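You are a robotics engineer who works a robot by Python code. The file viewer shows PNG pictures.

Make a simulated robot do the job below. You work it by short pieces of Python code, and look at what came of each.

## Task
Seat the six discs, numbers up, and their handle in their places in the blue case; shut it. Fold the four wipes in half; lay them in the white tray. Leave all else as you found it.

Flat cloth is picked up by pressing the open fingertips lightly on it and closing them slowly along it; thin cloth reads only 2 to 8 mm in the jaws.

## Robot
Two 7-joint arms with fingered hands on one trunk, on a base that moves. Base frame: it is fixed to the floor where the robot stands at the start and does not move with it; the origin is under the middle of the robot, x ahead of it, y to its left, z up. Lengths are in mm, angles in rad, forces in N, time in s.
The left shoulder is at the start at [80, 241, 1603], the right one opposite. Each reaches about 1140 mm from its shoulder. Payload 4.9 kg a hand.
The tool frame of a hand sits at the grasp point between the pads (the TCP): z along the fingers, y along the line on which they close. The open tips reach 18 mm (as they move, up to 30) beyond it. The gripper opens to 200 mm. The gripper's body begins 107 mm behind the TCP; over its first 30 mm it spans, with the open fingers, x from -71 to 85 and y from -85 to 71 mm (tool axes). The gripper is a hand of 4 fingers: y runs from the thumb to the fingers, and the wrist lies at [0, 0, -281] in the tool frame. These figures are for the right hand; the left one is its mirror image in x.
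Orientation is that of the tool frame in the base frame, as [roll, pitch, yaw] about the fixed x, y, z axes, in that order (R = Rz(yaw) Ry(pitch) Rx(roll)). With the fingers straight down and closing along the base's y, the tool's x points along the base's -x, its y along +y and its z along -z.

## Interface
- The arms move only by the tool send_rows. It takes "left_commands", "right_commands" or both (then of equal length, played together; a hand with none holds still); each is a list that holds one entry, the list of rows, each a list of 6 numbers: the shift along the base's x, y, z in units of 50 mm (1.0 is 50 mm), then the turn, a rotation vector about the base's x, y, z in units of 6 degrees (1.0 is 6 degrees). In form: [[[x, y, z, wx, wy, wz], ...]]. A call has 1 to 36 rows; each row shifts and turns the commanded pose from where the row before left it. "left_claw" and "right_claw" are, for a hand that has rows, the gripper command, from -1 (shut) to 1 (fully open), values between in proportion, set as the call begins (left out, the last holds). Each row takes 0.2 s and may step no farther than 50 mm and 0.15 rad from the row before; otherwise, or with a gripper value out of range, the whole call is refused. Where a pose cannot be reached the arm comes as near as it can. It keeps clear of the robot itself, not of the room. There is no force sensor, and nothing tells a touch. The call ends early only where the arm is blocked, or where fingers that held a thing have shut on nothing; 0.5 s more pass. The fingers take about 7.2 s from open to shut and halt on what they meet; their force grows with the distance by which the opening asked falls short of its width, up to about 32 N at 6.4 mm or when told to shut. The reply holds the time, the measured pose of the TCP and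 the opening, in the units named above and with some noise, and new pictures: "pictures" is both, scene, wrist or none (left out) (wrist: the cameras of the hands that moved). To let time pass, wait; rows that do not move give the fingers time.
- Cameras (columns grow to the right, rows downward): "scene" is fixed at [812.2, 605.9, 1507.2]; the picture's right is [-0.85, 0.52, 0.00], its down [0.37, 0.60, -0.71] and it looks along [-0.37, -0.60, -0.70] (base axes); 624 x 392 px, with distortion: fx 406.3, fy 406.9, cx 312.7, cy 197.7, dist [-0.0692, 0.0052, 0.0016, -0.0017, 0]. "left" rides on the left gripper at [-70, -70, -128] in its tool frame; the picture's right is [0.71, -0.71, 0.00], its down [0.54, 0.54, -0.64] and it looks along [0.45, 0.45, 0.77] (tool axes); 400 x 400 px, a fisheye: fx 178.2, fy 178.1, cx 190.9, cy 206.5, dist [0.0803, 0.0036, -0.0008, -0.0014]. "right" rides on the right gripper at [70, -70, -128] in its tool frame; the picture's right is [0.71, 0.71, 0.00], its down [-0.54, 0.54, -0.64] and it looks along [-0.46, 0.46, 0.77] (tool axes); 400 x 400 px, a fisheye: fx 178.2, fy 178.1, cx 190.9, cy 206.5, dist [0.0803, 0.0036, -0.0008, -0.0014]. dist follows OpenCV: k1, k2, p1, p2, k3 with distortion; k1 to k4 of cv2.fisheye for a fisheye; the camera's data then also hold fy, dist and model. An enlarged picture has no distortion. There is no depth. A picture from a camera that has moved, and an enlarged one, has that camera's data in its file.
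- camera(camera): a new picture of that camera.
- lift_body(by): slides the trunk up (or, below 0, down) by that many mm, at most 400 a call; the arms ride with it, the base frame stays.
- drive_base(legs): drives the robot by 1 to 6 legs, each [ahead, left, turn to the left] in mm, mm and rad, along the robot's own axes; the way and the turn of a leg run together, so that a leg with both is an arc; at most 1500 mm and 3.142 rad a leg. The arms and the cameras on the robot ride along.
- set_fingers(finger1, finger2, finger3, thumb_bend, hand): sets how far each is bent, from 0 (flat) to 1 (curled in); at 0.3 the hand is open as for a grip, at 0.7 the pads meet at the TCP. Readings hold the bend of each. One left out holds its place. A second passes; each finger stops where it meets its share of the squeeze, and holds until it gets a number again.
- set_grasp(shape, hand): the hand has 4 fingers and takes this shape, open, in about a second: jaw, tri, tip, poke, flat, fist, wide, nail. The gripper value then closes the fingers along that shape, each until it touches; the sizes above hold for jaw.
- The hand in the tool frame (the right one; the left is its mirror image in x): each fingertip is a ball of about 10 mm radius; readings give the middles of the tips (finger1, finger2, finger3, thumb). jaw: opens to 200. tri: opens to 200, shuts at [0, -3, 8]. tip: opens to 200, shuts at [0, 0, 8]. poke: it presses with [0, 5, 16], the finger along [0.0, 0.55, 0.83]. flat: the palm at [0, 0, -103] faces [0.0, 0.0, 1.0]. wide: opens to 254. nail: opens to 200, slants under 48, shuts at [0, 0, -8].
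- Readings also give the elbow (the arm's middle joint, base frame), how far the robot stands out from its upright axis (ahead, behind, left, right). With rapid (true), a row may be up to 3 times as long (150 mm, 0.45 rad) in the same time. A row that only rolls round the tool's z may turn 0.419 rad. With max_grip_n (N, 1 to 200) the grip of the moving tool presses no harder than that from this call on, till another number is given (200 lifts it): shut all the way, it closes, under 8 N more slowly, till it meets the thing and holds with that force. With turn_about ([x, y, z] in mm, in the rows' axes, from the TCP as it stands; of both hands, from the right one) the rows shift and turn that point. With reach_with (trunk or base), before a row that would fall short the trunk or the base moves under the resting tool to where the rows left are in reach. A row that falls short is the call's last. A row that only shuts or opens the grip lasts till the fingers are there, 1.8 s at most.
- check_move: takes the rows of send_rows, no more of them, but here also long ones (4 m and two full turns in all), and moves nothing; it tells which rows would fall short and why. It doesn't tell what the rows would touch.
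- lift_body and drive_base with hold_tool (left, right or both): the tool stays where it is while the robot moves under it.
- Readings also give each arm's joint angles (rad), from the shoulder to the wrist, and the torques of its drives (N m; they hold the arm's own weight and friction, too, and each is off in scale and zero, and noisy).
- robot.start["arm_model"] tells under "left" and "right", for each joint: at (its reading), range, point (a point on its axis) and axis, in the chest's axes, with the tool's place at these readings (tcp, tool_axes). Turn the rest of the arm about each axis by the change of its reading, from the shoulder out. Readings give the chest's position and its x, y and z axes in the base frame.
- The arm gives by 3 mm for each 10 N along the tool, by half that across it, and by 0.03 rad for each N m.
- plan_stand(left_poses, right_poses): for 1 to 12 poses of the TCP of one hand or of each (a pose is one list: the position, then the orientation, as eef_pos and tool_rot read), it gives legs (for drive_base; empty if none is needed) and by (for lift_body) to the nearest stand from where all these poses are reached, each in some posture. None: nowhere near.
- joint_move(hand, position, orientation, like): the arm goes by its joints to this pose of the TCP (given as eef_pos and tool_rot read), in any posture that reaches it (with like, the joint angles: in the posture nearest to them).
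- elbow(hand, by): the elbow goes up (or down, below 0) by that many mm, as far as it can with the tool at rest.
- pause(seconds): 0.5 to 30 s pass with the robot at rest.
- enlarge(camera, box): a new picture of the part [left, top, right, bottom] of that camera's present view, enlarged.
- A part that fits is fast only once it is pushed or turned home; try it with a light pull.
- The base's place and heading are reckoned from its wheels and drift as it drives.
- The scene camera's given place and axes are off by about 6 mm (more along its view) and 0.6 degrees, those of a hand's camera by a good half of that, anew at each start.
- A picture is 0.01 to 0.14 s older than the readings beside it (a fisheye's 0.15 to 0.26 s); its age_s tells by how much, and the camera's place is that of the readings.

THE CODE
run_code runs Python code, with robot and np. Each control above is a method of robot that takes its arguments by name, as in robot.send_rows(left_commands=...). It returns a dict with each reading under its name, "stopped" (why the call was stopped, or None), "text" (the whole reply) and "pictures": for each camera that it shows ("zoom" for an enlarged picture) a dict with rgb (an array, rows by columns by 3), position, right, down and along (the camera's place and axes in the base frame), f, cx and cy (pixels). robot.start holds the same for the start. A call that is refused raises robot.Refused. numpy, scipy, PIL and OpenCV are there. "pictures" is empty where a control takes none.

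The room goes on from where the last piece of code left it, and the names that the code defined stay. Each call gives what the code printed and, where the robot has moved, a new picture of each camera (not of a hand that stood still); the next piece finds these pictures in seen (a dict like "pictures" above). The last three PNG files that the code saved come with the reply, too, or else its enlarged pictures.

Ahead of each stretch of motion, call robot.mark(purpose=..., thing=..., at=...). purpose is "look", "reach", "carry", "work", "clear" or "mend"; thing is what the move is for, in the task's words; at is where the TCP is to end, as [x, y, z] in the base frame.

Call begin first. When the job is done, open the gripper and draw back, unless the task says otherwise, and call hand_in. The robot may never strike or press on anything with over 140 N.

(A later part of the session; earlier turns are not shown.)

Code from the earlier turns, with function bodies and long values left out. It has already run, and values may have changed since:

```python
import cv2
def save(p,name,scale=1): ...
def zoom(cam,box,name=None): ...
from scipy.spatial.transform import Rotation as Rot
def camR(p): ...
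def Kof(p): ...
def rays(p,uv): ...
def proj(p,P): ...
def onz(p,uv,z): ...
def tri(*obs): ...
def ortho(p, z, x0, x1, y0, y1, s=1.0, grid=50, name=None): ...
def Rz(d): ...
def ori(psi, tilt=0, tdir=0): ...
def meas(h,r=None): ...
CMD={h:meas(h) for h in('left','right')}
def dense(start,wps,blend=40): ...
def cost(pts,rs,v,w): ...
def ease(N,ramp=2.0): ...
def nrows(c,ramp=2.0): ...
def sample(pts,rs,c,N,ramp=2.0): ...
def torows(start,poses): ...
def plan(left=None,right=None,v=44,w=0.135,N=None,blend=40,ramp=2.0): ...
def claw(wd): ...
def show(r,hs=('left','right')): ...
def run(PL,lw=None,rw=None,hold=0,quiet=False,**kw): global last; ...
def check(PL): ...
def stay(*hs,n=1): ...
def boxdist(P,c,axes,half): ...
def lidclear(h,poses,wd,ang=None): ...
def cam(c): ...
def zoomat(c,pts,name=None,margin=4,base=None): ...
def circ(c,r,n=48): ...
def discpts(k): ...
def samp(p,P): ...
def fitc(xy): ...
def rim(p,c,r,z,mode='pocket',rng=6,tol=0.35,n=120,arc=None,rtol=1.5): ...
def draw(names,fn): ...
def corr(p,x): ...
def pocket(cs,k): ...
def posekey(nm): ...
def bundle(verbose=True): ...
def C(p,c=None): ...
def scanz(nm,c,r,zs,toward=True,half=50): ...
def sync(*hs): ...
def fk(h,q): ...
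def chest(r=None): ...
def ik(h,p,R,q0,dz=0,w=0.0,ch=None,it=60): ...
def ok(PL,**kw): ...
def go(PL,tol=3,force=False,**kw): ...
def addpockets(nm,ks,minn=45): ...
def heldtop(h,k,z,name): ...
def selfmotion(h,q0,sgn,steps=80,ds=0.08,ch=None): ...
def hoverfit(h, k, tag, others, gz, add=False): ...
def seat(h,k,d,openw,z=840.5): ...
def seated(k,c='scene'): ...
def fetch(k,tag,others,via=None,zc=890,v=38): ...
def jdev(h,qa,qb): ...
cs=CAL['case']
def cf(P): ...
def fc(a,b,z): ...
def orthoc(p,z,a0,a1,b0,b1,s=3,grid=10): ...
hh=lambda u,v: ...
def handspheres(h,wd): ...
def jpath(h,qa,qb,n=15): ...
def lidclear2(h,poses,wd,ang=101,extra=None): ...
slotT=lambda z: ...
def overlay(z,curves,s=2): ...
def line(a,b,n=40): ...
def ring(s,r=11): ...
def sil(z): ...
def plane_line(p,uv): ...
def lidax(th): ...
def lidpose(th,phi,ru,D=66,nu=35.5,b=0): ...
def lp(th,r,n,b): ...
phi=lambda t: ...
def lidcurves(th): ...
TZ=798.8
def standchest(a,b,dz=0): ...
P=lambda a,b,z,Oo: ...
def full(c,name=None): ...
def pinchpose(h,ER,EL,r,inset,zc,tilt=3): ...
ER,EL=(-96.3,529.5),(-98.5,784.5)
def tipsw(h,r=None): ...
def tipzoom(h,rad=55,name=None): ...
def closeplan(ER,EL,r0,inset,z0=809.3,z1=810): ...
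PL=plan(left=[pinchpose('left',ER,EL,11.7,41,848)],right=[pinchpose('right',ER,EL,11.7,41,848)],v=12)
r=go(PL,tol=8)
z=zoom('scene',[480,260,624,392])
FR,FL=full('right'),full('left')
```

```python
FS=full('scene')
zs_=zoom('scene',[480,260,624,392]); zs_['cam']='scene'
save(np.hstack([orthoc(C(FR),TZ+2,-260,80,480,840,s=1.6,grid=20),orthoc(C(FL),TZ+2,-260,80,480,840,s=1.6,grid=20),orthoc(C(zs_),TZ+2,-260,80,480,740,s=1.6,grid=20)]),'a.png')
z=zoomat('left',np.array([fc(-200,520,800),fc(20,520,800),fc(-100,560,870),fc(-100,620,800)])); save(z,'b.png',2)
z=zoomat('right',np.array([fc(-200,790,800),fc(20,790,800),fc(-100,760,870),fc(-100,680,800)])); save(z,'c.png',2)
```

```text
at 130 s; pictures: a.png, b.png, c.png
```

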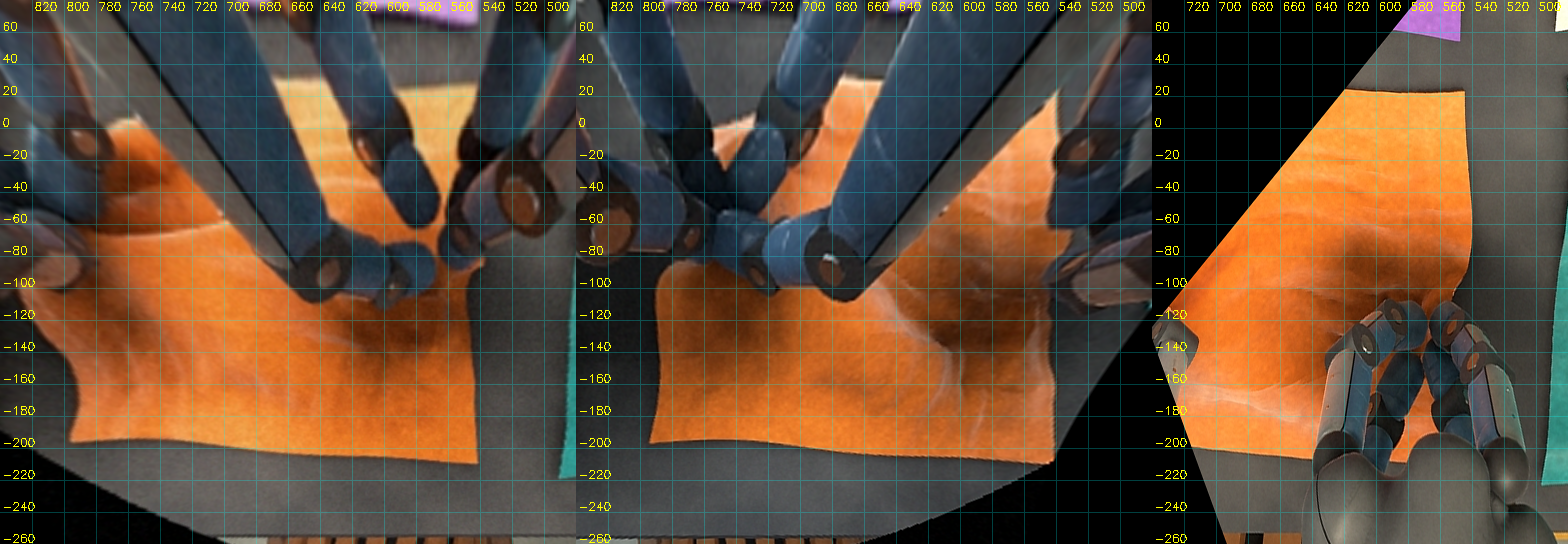

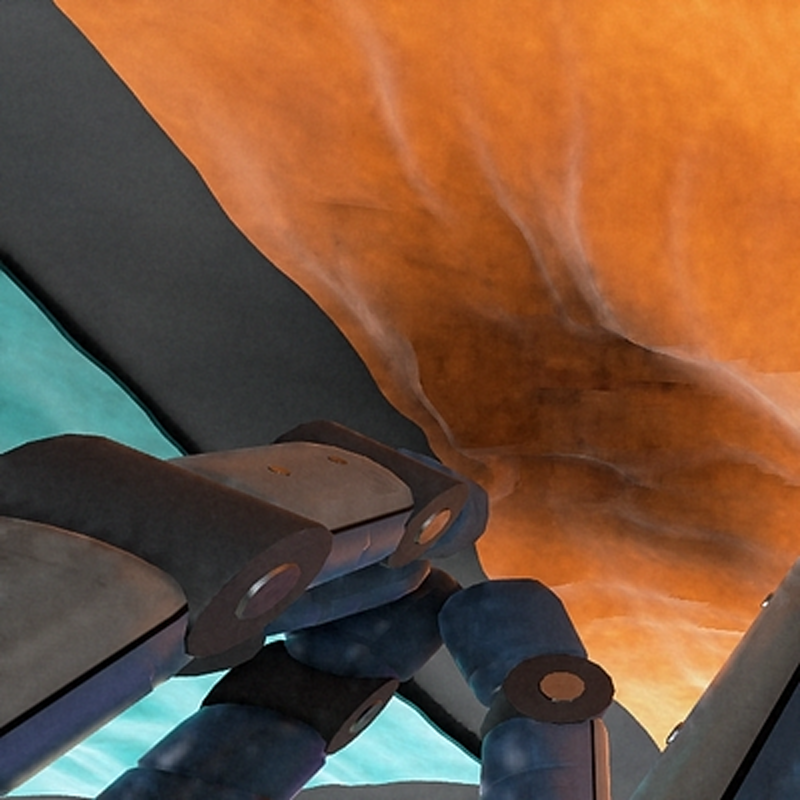

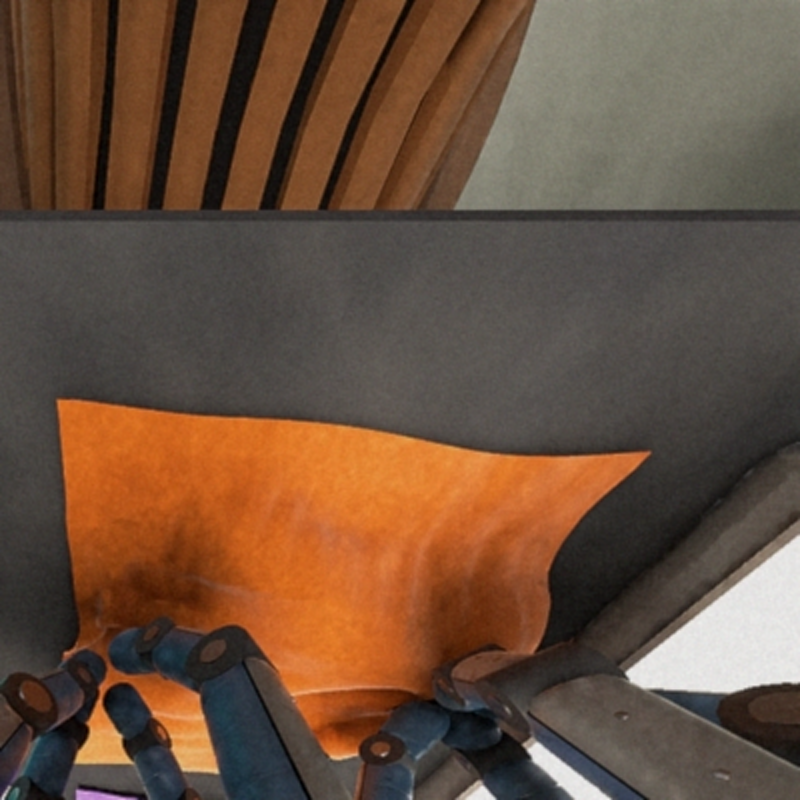

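```python
robot.mark(purpose='mend',thing='the orange wipe: pinch its right end anew',at=[*map(float,fc(-92,566,820))])
last=robot.set_fingers(hand='right',finger1=0.56,finger3=0.56,finger2=1.0,thumb_bend=0.58)
print(last['time_s'],last['stopped'],last['right_bend'],last['right_fingertips'],last['right_grip_width'],last['right_shape'],last['left_grip_width'])
FR=full('right'); save(FR,'a.png',2)
z=zoom('scene',[480,260,624,392]); save(z,'c.png',1.8)
```

```text
131.2 None [0.61, 0.84, 0.6, 0.6] [[33.8, 0.1, 7.6], [0.3, -20.3, -17.3], [-29.6, -0.2, 13.1], [0.1, -33.2, 6.5]] 32.7 fingers 10.3
at 131 s; pictures: scene, right, a.png, c.png
```

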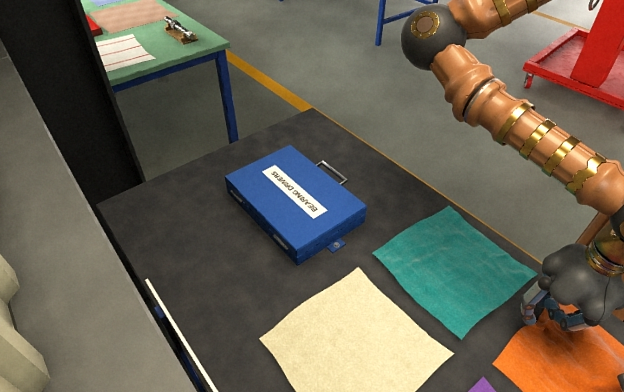

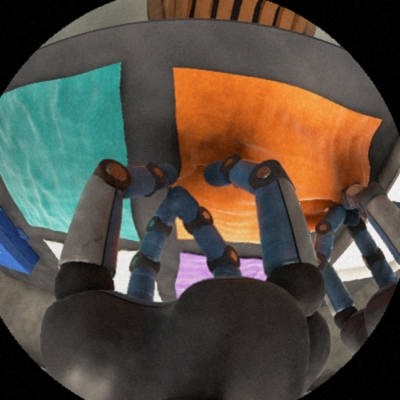

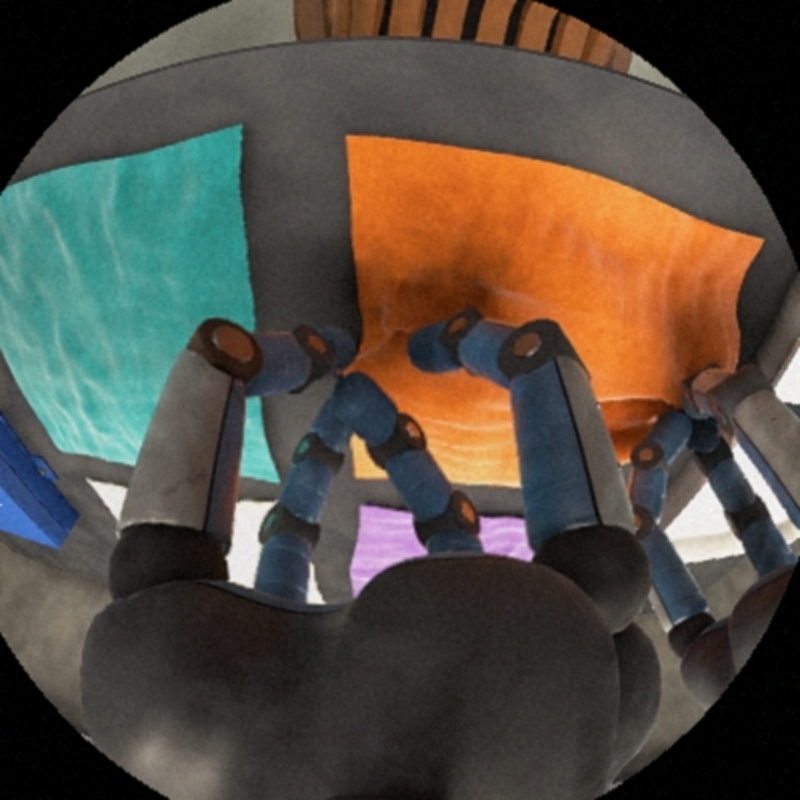

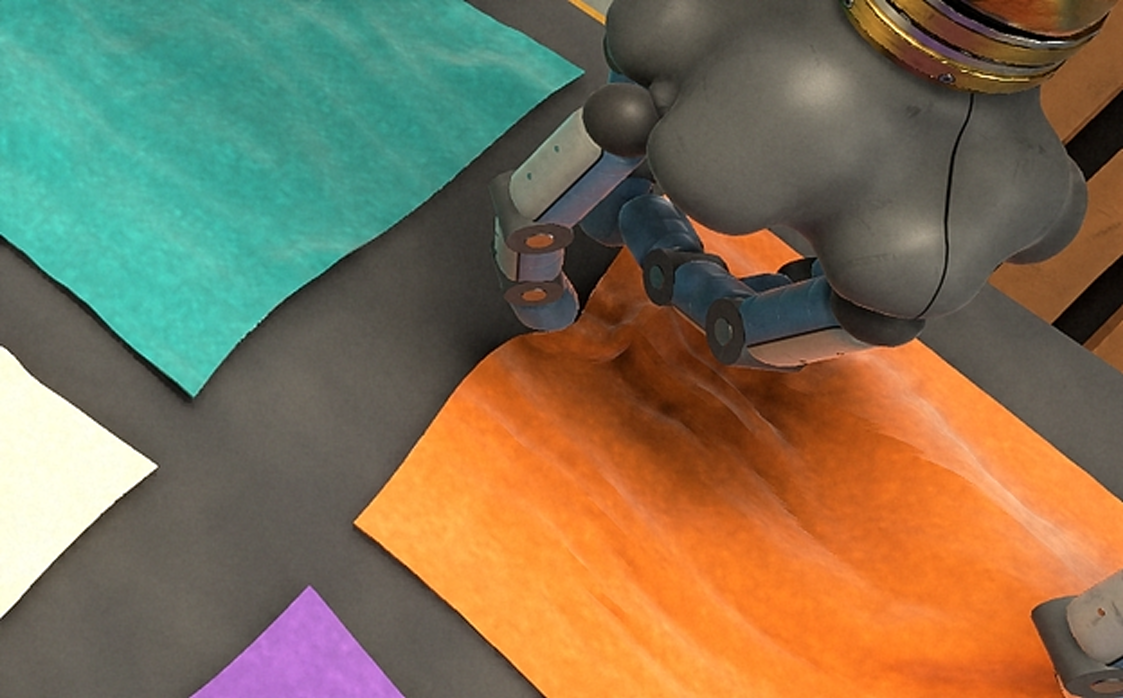

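```python
last=robot.pause(seconds=0.5)
print(last['time_s'],last['stopped'],last['right_bend'],last['right_fingertips'],last['right_grip_width'],last['right_shape'],last['left_grip_width'])
FR=full('right'); save(FR,'a.png',2)
z=zoom('scene',[480,260,624,392]); save(z,'c.png',1.8)
```

```text
131.7 None [0.56, 0.87, 0.58, 0.57] [[44.2, 0.0, 8.2], [-0.8, -24.0, -25.2], [-37.0, -0.5, 13.2], [0.5, -41.7, 8.5]] 46.0 fingers 10.3
at 132 s; pictures: scene, right, a.png, c.png
```

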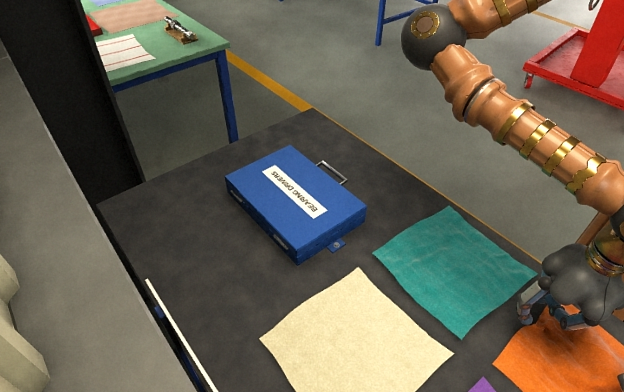

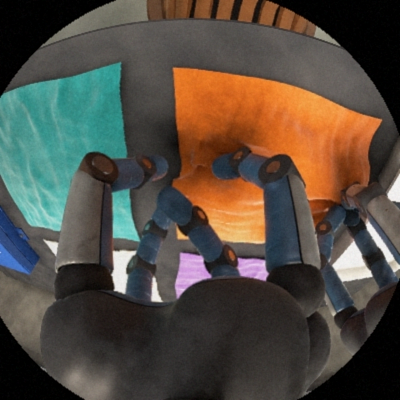

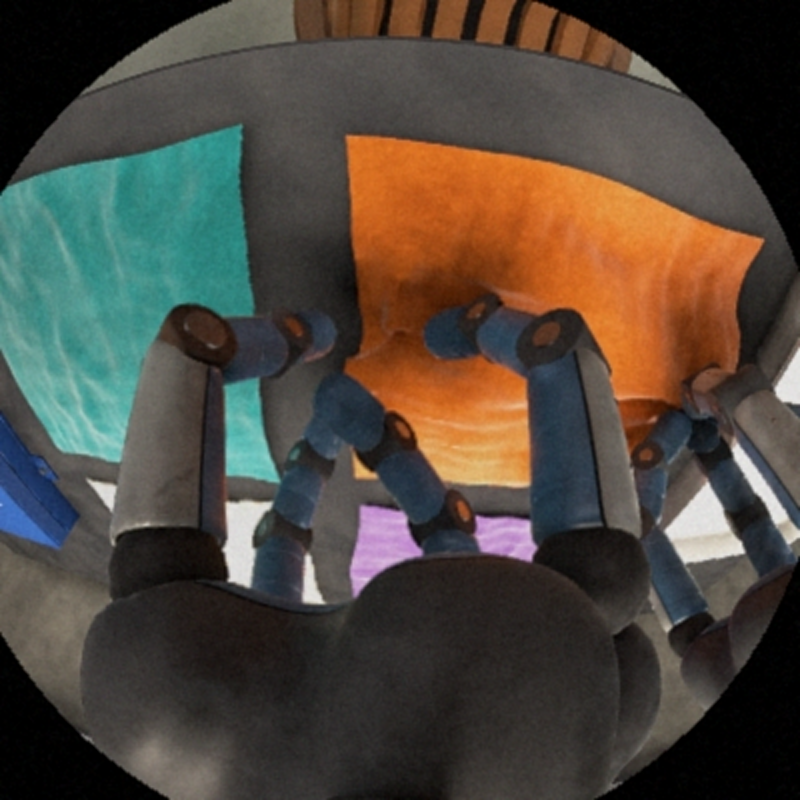

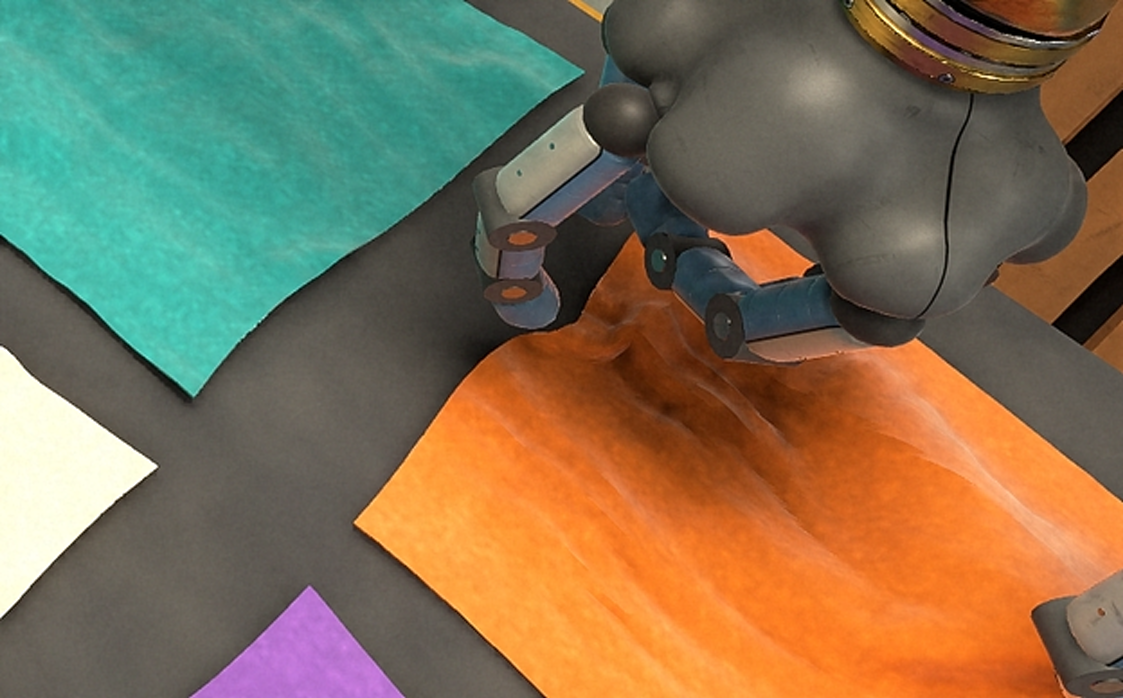

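```python
def pp2(h,a,b,zc,yaw=0,tilt=4,lean=0):
    # pinch of finger1 and finger3 across the fold line; (a,b,zc) = point midway between their tips; lean>0: wrist toward +a
    y=cs[2]+yaw
    R=ori(y,tilt,y-90) if h=='right' else ori(y-180,tilt,y+90)
    ey=np.array([-np.sin(np.radians(y)),np.cos(np.radians(y)),0])
    R=Rot.from_rotvec(ey*np.radians(lean))*R
    return fc(a,b,zc)-R.apply([0,0,8]),R
sync('right')
r=go(plan(right=[pp2('right',-92,571,826,yaw=1)],v=20))
print(r['right_bend'],r['right_fingertips'],tipsw('right').round(1).tolist(),r['left_grip_width'])
FR=full('right')
save(np.hstack([cv2.resize(FR['rgb'],None,fx=1.7,fy=1.7,interpolation=cv2.INTER_CUBIC),orthoc(C(FR),TZ+2,-260,80,480,840,s=2,grid=20)[:680]]),'a.png')
z=zoom('scene',[480,260,624,392]); save(z,'c.png',1.8)
```

```text
t 133.8 stopped None
  right [262.6 534.1 834.7] err [-0.03 -0.47  0.72] rot err [ 0.18  0.03 -0.22] w 46.4
[0.56, 0.98, 0.56, 0.57] [[44.2, 0.0, 8.2], [0.1, -26.9, -50.5], [-45.1, -0.1, 8.2], [0.5, -41.7, 8.5]] [[-136.3, 569.9, 826.5], [-91.9, 547.6, 886.9], [-47.0, 571.1, 826.5], [-92.0, 528.9, 829.0]] 10.3
at 134 s; pictures: scene, right, a.png, c.png
```

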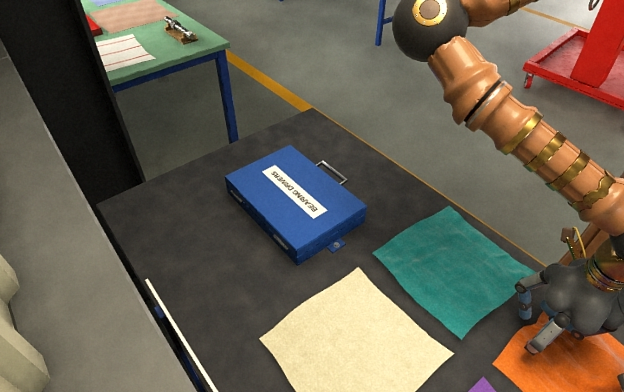

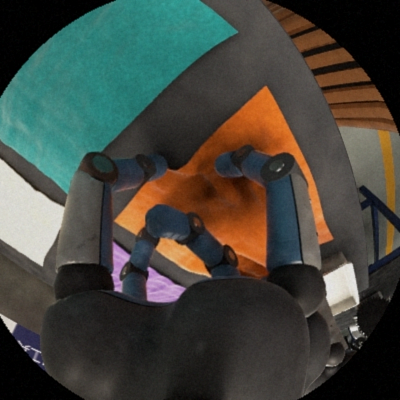

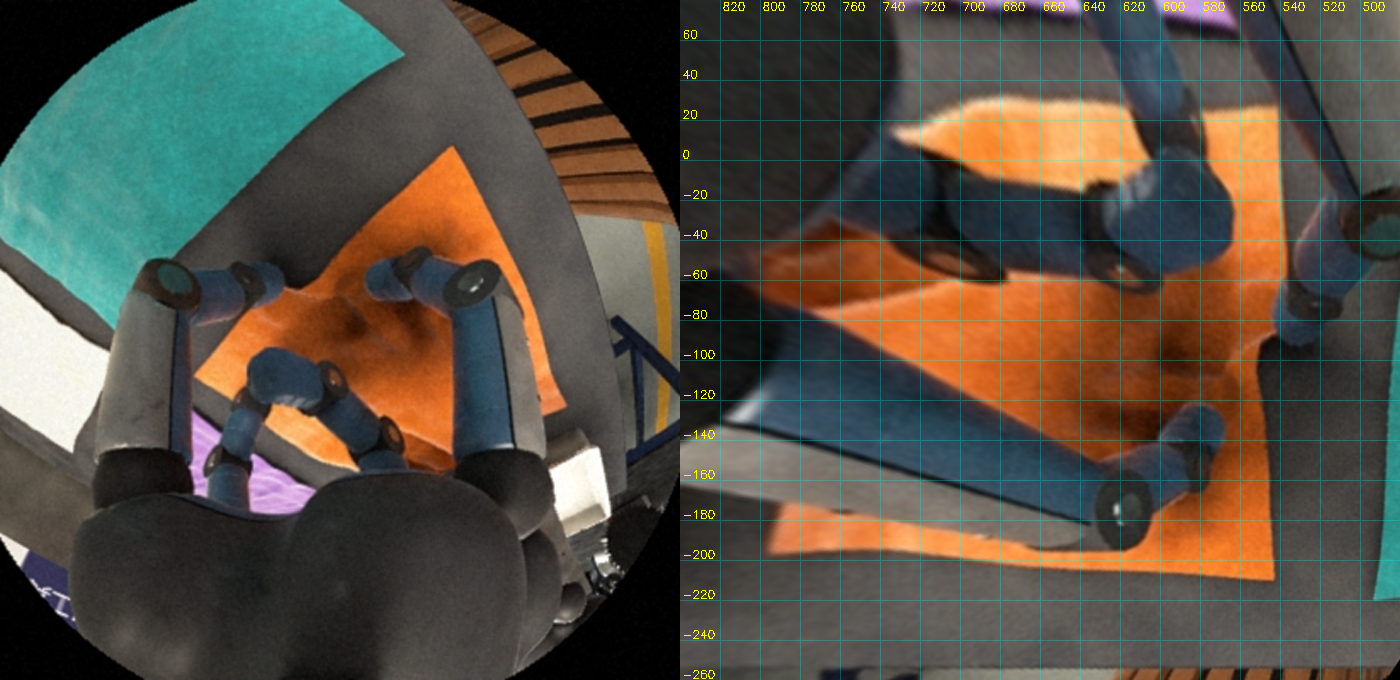

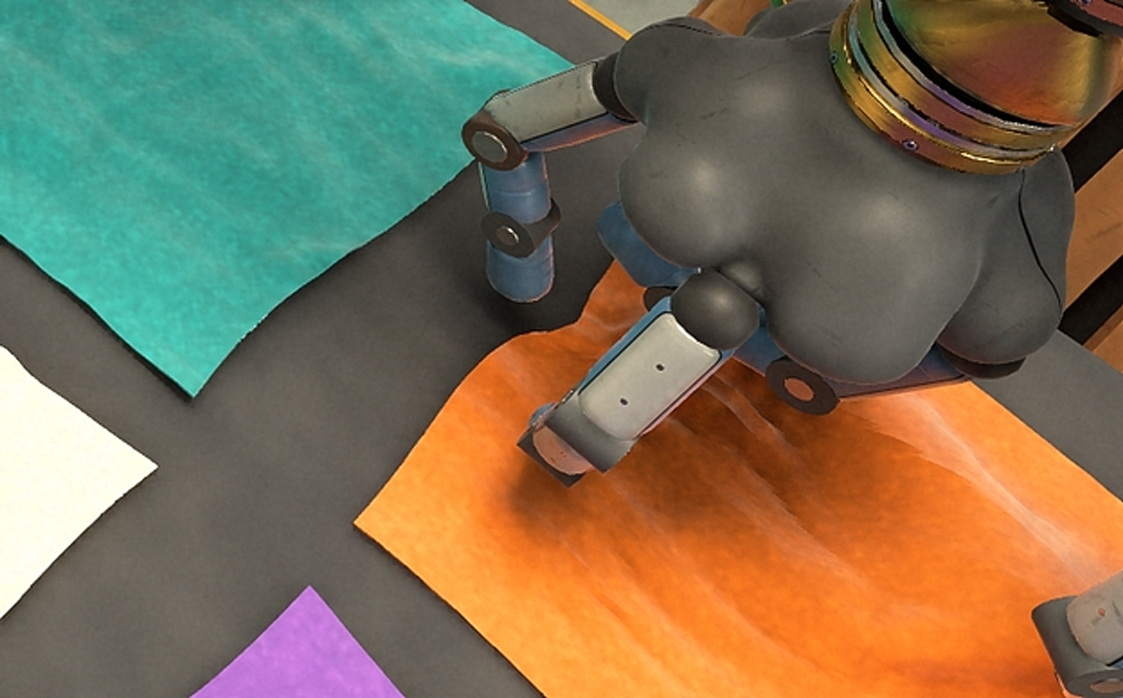

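```python
sync('right')
r=go(plan(right=[pp2('right',-92,572,810.5,yaw=1)],v=10),tol=5,max_grip_n=12)
print(r['right_fingertips'],tipsw('right').round(1).tolist())
last=robot.set_fingers(hand='right',finger1=0.64,finger3=0.64); r=last
print(r['time_s'],r['right_bend'],r['right_fingertips'],tipsw('right').round(1).tolist(),r['right_eef_pos'])
FR=full('right')
save(np.hstack([cv2.resize(tipzoom('right',60)['rgb'],None,fx=1.7,fy=1.7,interpolation=cv2.INTER_CUBIC),orthoc(C(FR),TZ+2,-260,80,480,840,s=2,grid=20)[:680]]),'a.png')
z=zoom('scene',[480,260,624,392]); save(z,'c.png',1.8)
```

```text
t 134.8 stopped None
  right [262.7 536.1 819.9] err [0.2  0.54 1.42] rot err [ 0.18  0.03 -0.1 ] w 46.0
[[44.2, 0.0, 8.2], [-0.6, -26.8, -56.5], [-45.2, -1.0, 8.4], [0.5, -41.7, 8.5]] [[-135.9, 571.8, 811.7], [-90.8, 550.1, 878.1], [-46.5, 572.2, 811.6], [-91.6, 530.9, 814.2]]
136.1 [0.57, 1.0, 0.56, 0.57] [[41.8, 0.1, 9.5], [-0.6, -26.8, -56.5], [-42.5, -1.3, 11.3], [0.5, -41.7, 8.5]] [[-132.3, 571.8, 812.7], [-89.8, 550.8, 880.7], [-48.0, 572.2, 811.4], [-90.1, 531.1, 817.0]] [263.8, 536.5, 822.4]
at 136 s; pictures: scene, right, a.png, c.png
```

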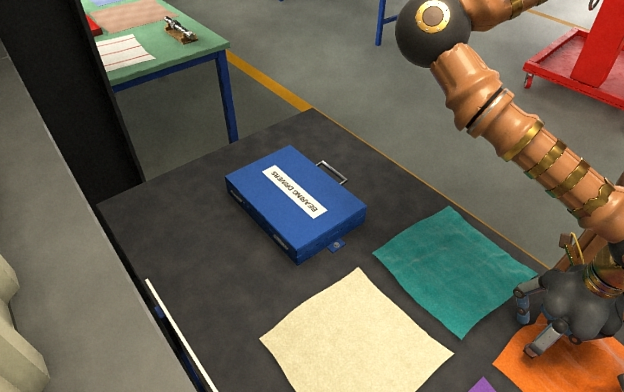

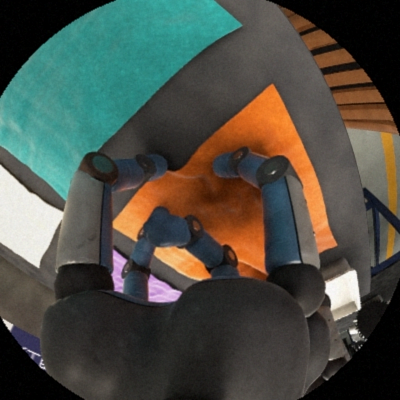

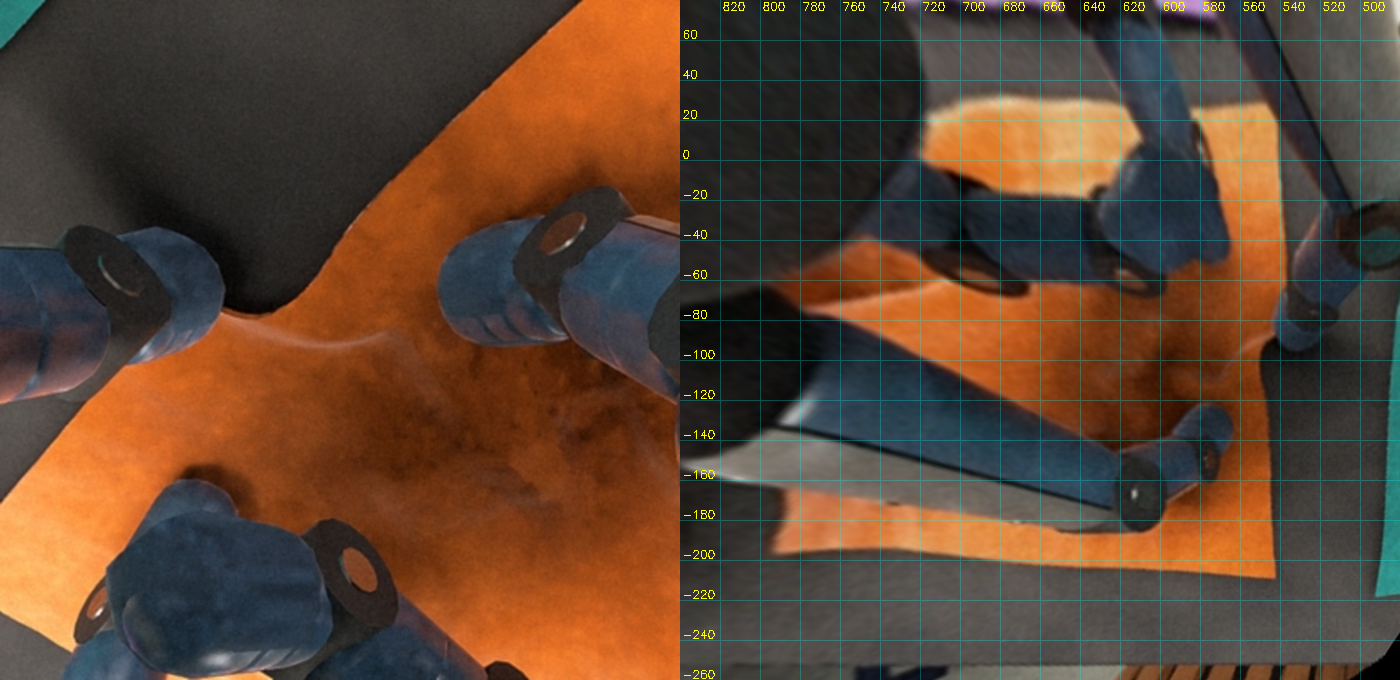

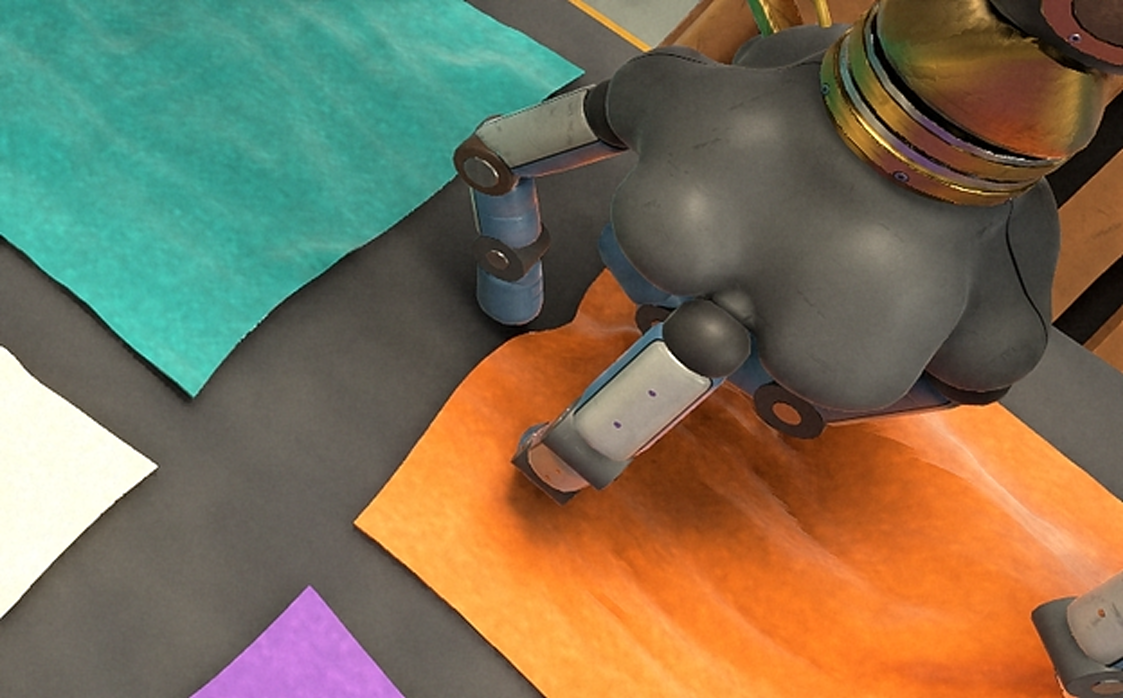

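```python
r=go({'right':[pp2('right',-92,572,811.8,yaw=1)]},tol=6,max_grip_n=25)
print(r['right_fingertips'],tipsw('right').round(1).tolist())
last=robot.set_fingers(hand='right',finger1=0.62,finger3=0.62); r=last
print(r['time_s'],r['right_bend'],r['right_fingertips'],tipsw('right').round(1).tolist(),r['right_eef_pos'],CMD['right'][0])
FR=full('right')
save(np.hstack([cv2.resize(tipzoom('right',60)['rgb'],None,fx=1.7,fy=1.7,interpolation=cv2.INTER_CUBIC),orthoc(C(FR),TZ+2,-260,80,480,840,s=2,grid=20)[:680]]),'a.png')
z=zoom('scene',[480,260,624,392]); save(z,'c.png',1.8)
```

```text
t 136.9 stopped None
  right [266.2 535.4 823.5] err [ 3.7  -0.16  3.72] rot err [-0.06 -1.05  0.07] w 44.1
[[41.2, 0.7, 10.1], [-0.6, -26.8, -56.5], [-38.8, 1.2, 11.8], [0.5, -41.7, 8.5]] [[-129.4, 571.1, 812.6], [-88.4, 549.3, 881.8], [-49.4, 573.0, 812.3], [-88.0, 529.7, 818.1]]
137.8 [0.62, 1.0, 0.63, 0.57] [[30.0, 1.0, 7.9], [-0.6, -26.8, -56.5], [-26.0, 2.3, 7.9], [0.5, -41.7, 8.5]] [[-122.4, 573.0, 812.4], [-91.1, 550.4, 878.5], [-66.4, 575.4, 812.2], [-92.0, 531.0, 814.7]] [262.1, 536.1, 820.3] [262.5  535.56 819.78]
at 138 s; pictures: scene, right, a.png, c.png
```

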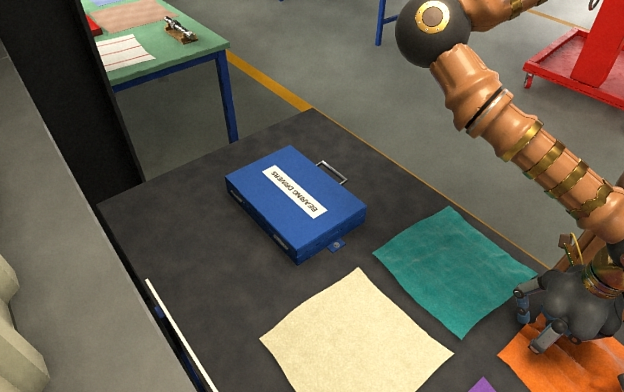

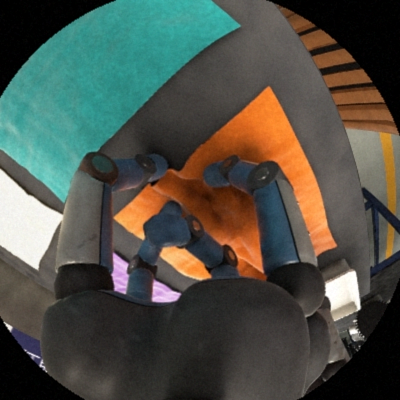

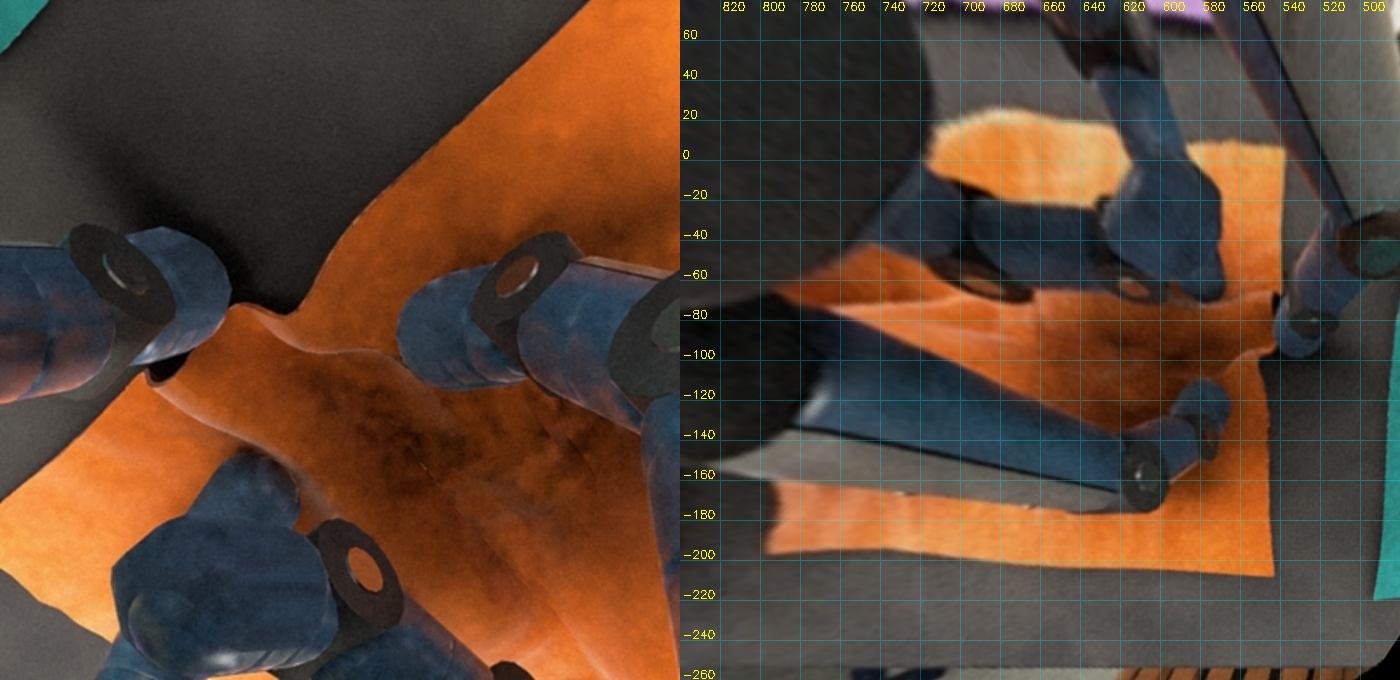

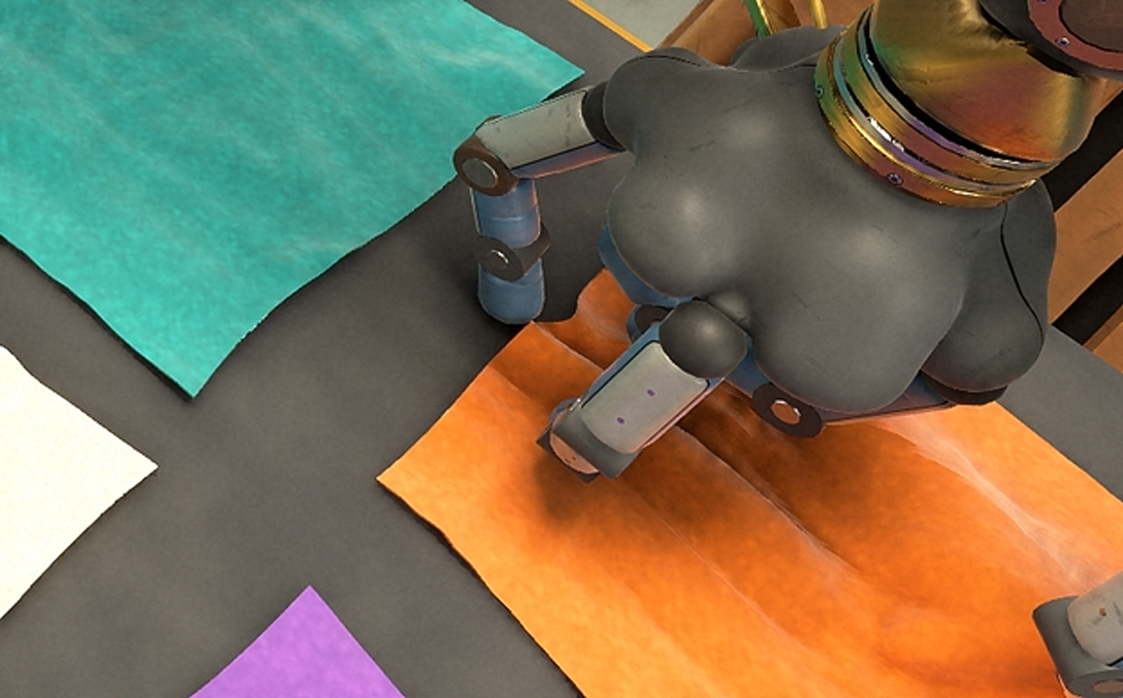

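```python
last=robot.set_fingers(hand='right',finger1=0.66); r=last
print(r['time_s'],r['right_bend'],r['right_fingertips'],tipsw('right').round(1).tolist(),r['right_eef_pos'],CMD['right'][0])
FR=full('right')
save(np.hstack([cv2.resize(tipzoom('right',60)['rgb'],None,fx=1.7,fy=1.7,interpolation=cv2.INTER_CUBIC),orthoc(C(FR),TZ+2,-260,80,480,840,s=2,grid=20)[:680]]),'a.png')
z=zoom('scene',[480,280,624,392]); z['cam']='scene'; save(orthoc(C(z),TZ+2,-230,50,510,740,s=3.2,grid=0),'c.png')
z=zoom('scene',[255,262,460,392]); z['cam']='scene'; 
im=orthoc(C(z),TZ+2,40,340,215,500,s=3,grid=0).astype(float); g=im.mean(2); g=g-cv2.GaussianBlur(g,(0,0),25); g=cv2.GaussianBlur(g,(0,0),2); save(np.repeat(np.clip(128+g*14,0,255)[...,None],3,2),'b.png')
```

```text
138.8 [0.66, 1.0, 0.64, 0.57] [[20.7, 0.2, 8.3], [-0.6, -26.8, -56.5], [-26.0, 2.3, 7.9], [0.5, -41.7, 8.5]] [[-112.7, 572.2, 812.0], [-90.6, 550.2, 878.4], [-66.0, 575.3, 812.1], [-91.6, 530.8, 814.6]] [262.5, 536.0, 820.2] [262.5  535.56 819.78]
at 139 s; pictures: scene, right, a.png, c.png, b.png
```

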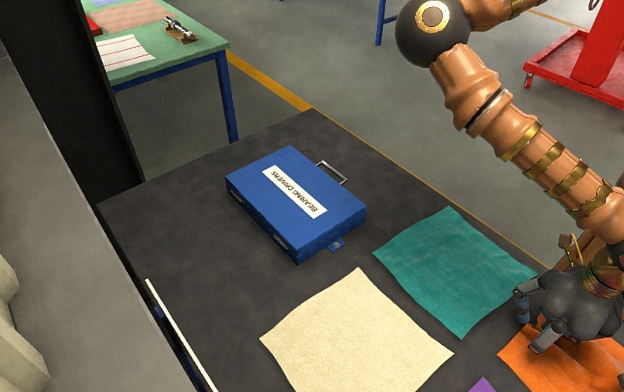

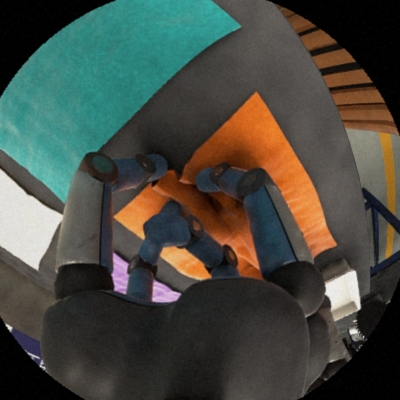

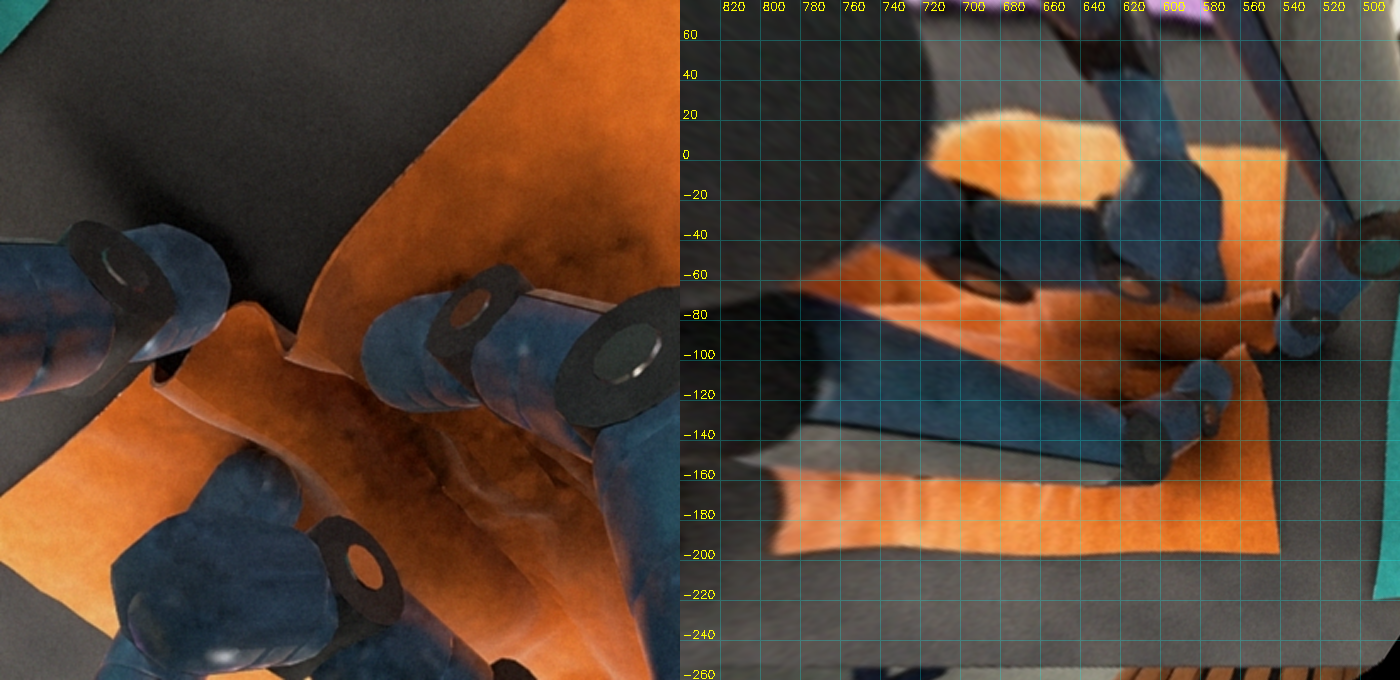

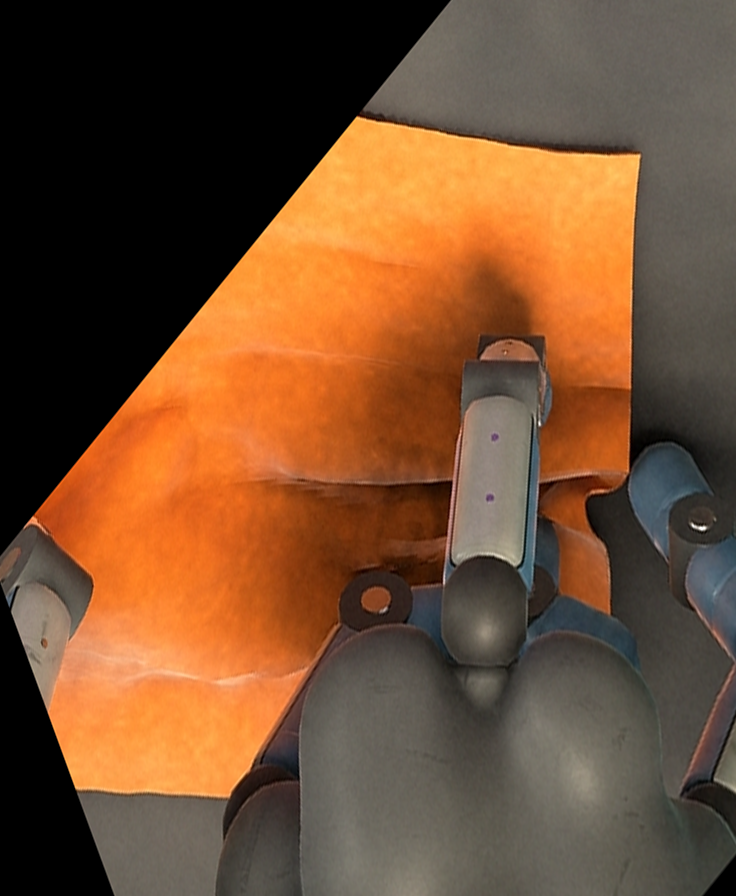

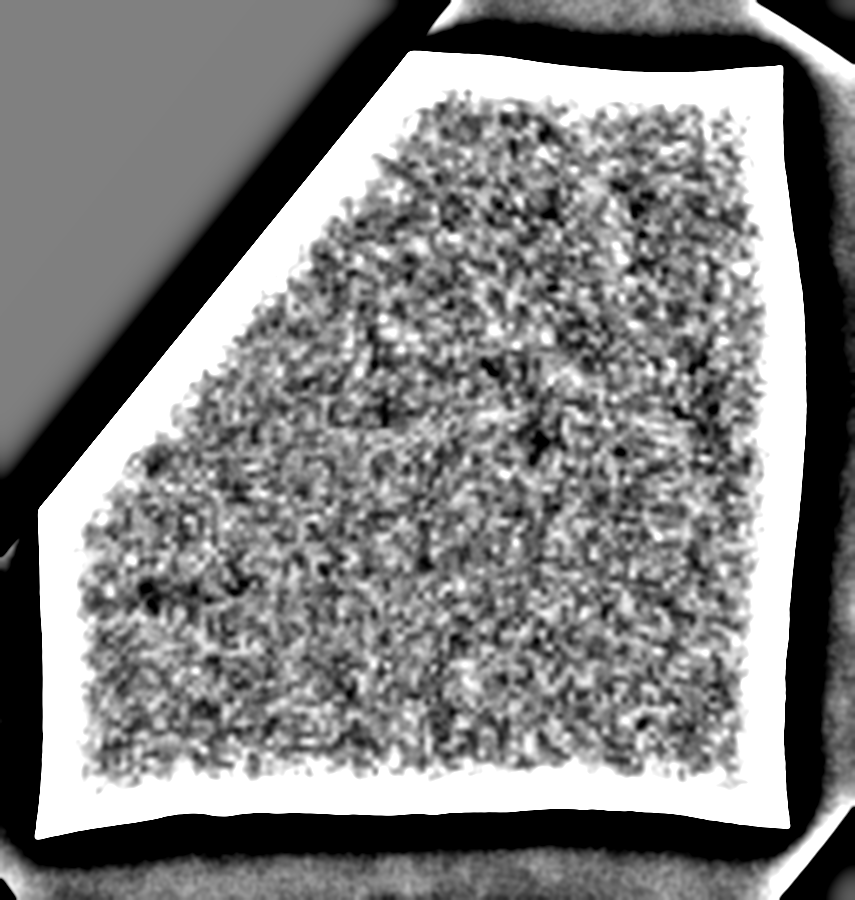

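```python
last=robot.set_fingers(hand='right',finger1=0.71,finger3=0.71); r=last
print(r['time_s'],r['right_bend'],r['right_fingertips'],tipsw('right').round(1).tolist(),r['right_eef_pos'],CMD['right'][0])
FR=full('right')
save(np.hstack([cv2.resize(tipzoom('right',60)['rgb'],None,fx=1.7,fy=1.7,interpolation=cv2.INTER_CUBIC),orthoc(C(FR),TZ+2,-260,80,480,840,s=2,grid=20)[:680]]),'a.png')
T=np.array(r['right_fingertips']); gap=np.linalg.norm(T[0]-T[2]); print('gap',gap)
if gap<30:
    r=go(plan(right=[pp2('right',-92,572,846,yaw=1)],v=12),tol=5)
    print(r['right_fingertips'],r['left_grip_width'])
    FR=full('right')
    save(np.hstack([cv2.resize(tipzoom('right',60)['rgb'],None,fx=1.7,fy=1.7,interpolation=cv2.INTER_CUBIC),orthoc(C(FR),TZ+2,-260,80,480,840,s=2,grid=20)[:680]]),'b.png')
    z=zoom('scene',[480,260,624,392]); save(z,'c.png',1.8)
```

```text
140.0 [0.71, 1.0, 0.69, 0.57] [[9.2, -0.4, 6.8], [-0.6, -26.8, -56.5], [-12.1, 1.0, 9.7], [0.5, -41.7, 8.5]] [[-100.4, 572.0, 813.9], [-90.2, 550.3, 878.9], [-79.1, 573.7, 811.0], [-90.9, 530.9, 815.1]] [263.2, 536.2, 820.7] [262.5  535.56 819.78]
gap 21.54205189855414
t 141.3 stopped None
  right [262.4 535.6 853.7] err [-0.1   0.04 -0.28] rot err [-0.02  0.23  0.19] w 27.7
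[[9.1, -0.2, 8.0], [-0.6, -26.8, -56.5], [-11.4, -0.2, 8.0], [0.5, -41.7, 8.5]] 10.3
at 141 s; pictures: scene, right, a.png, b.png, c.png
```

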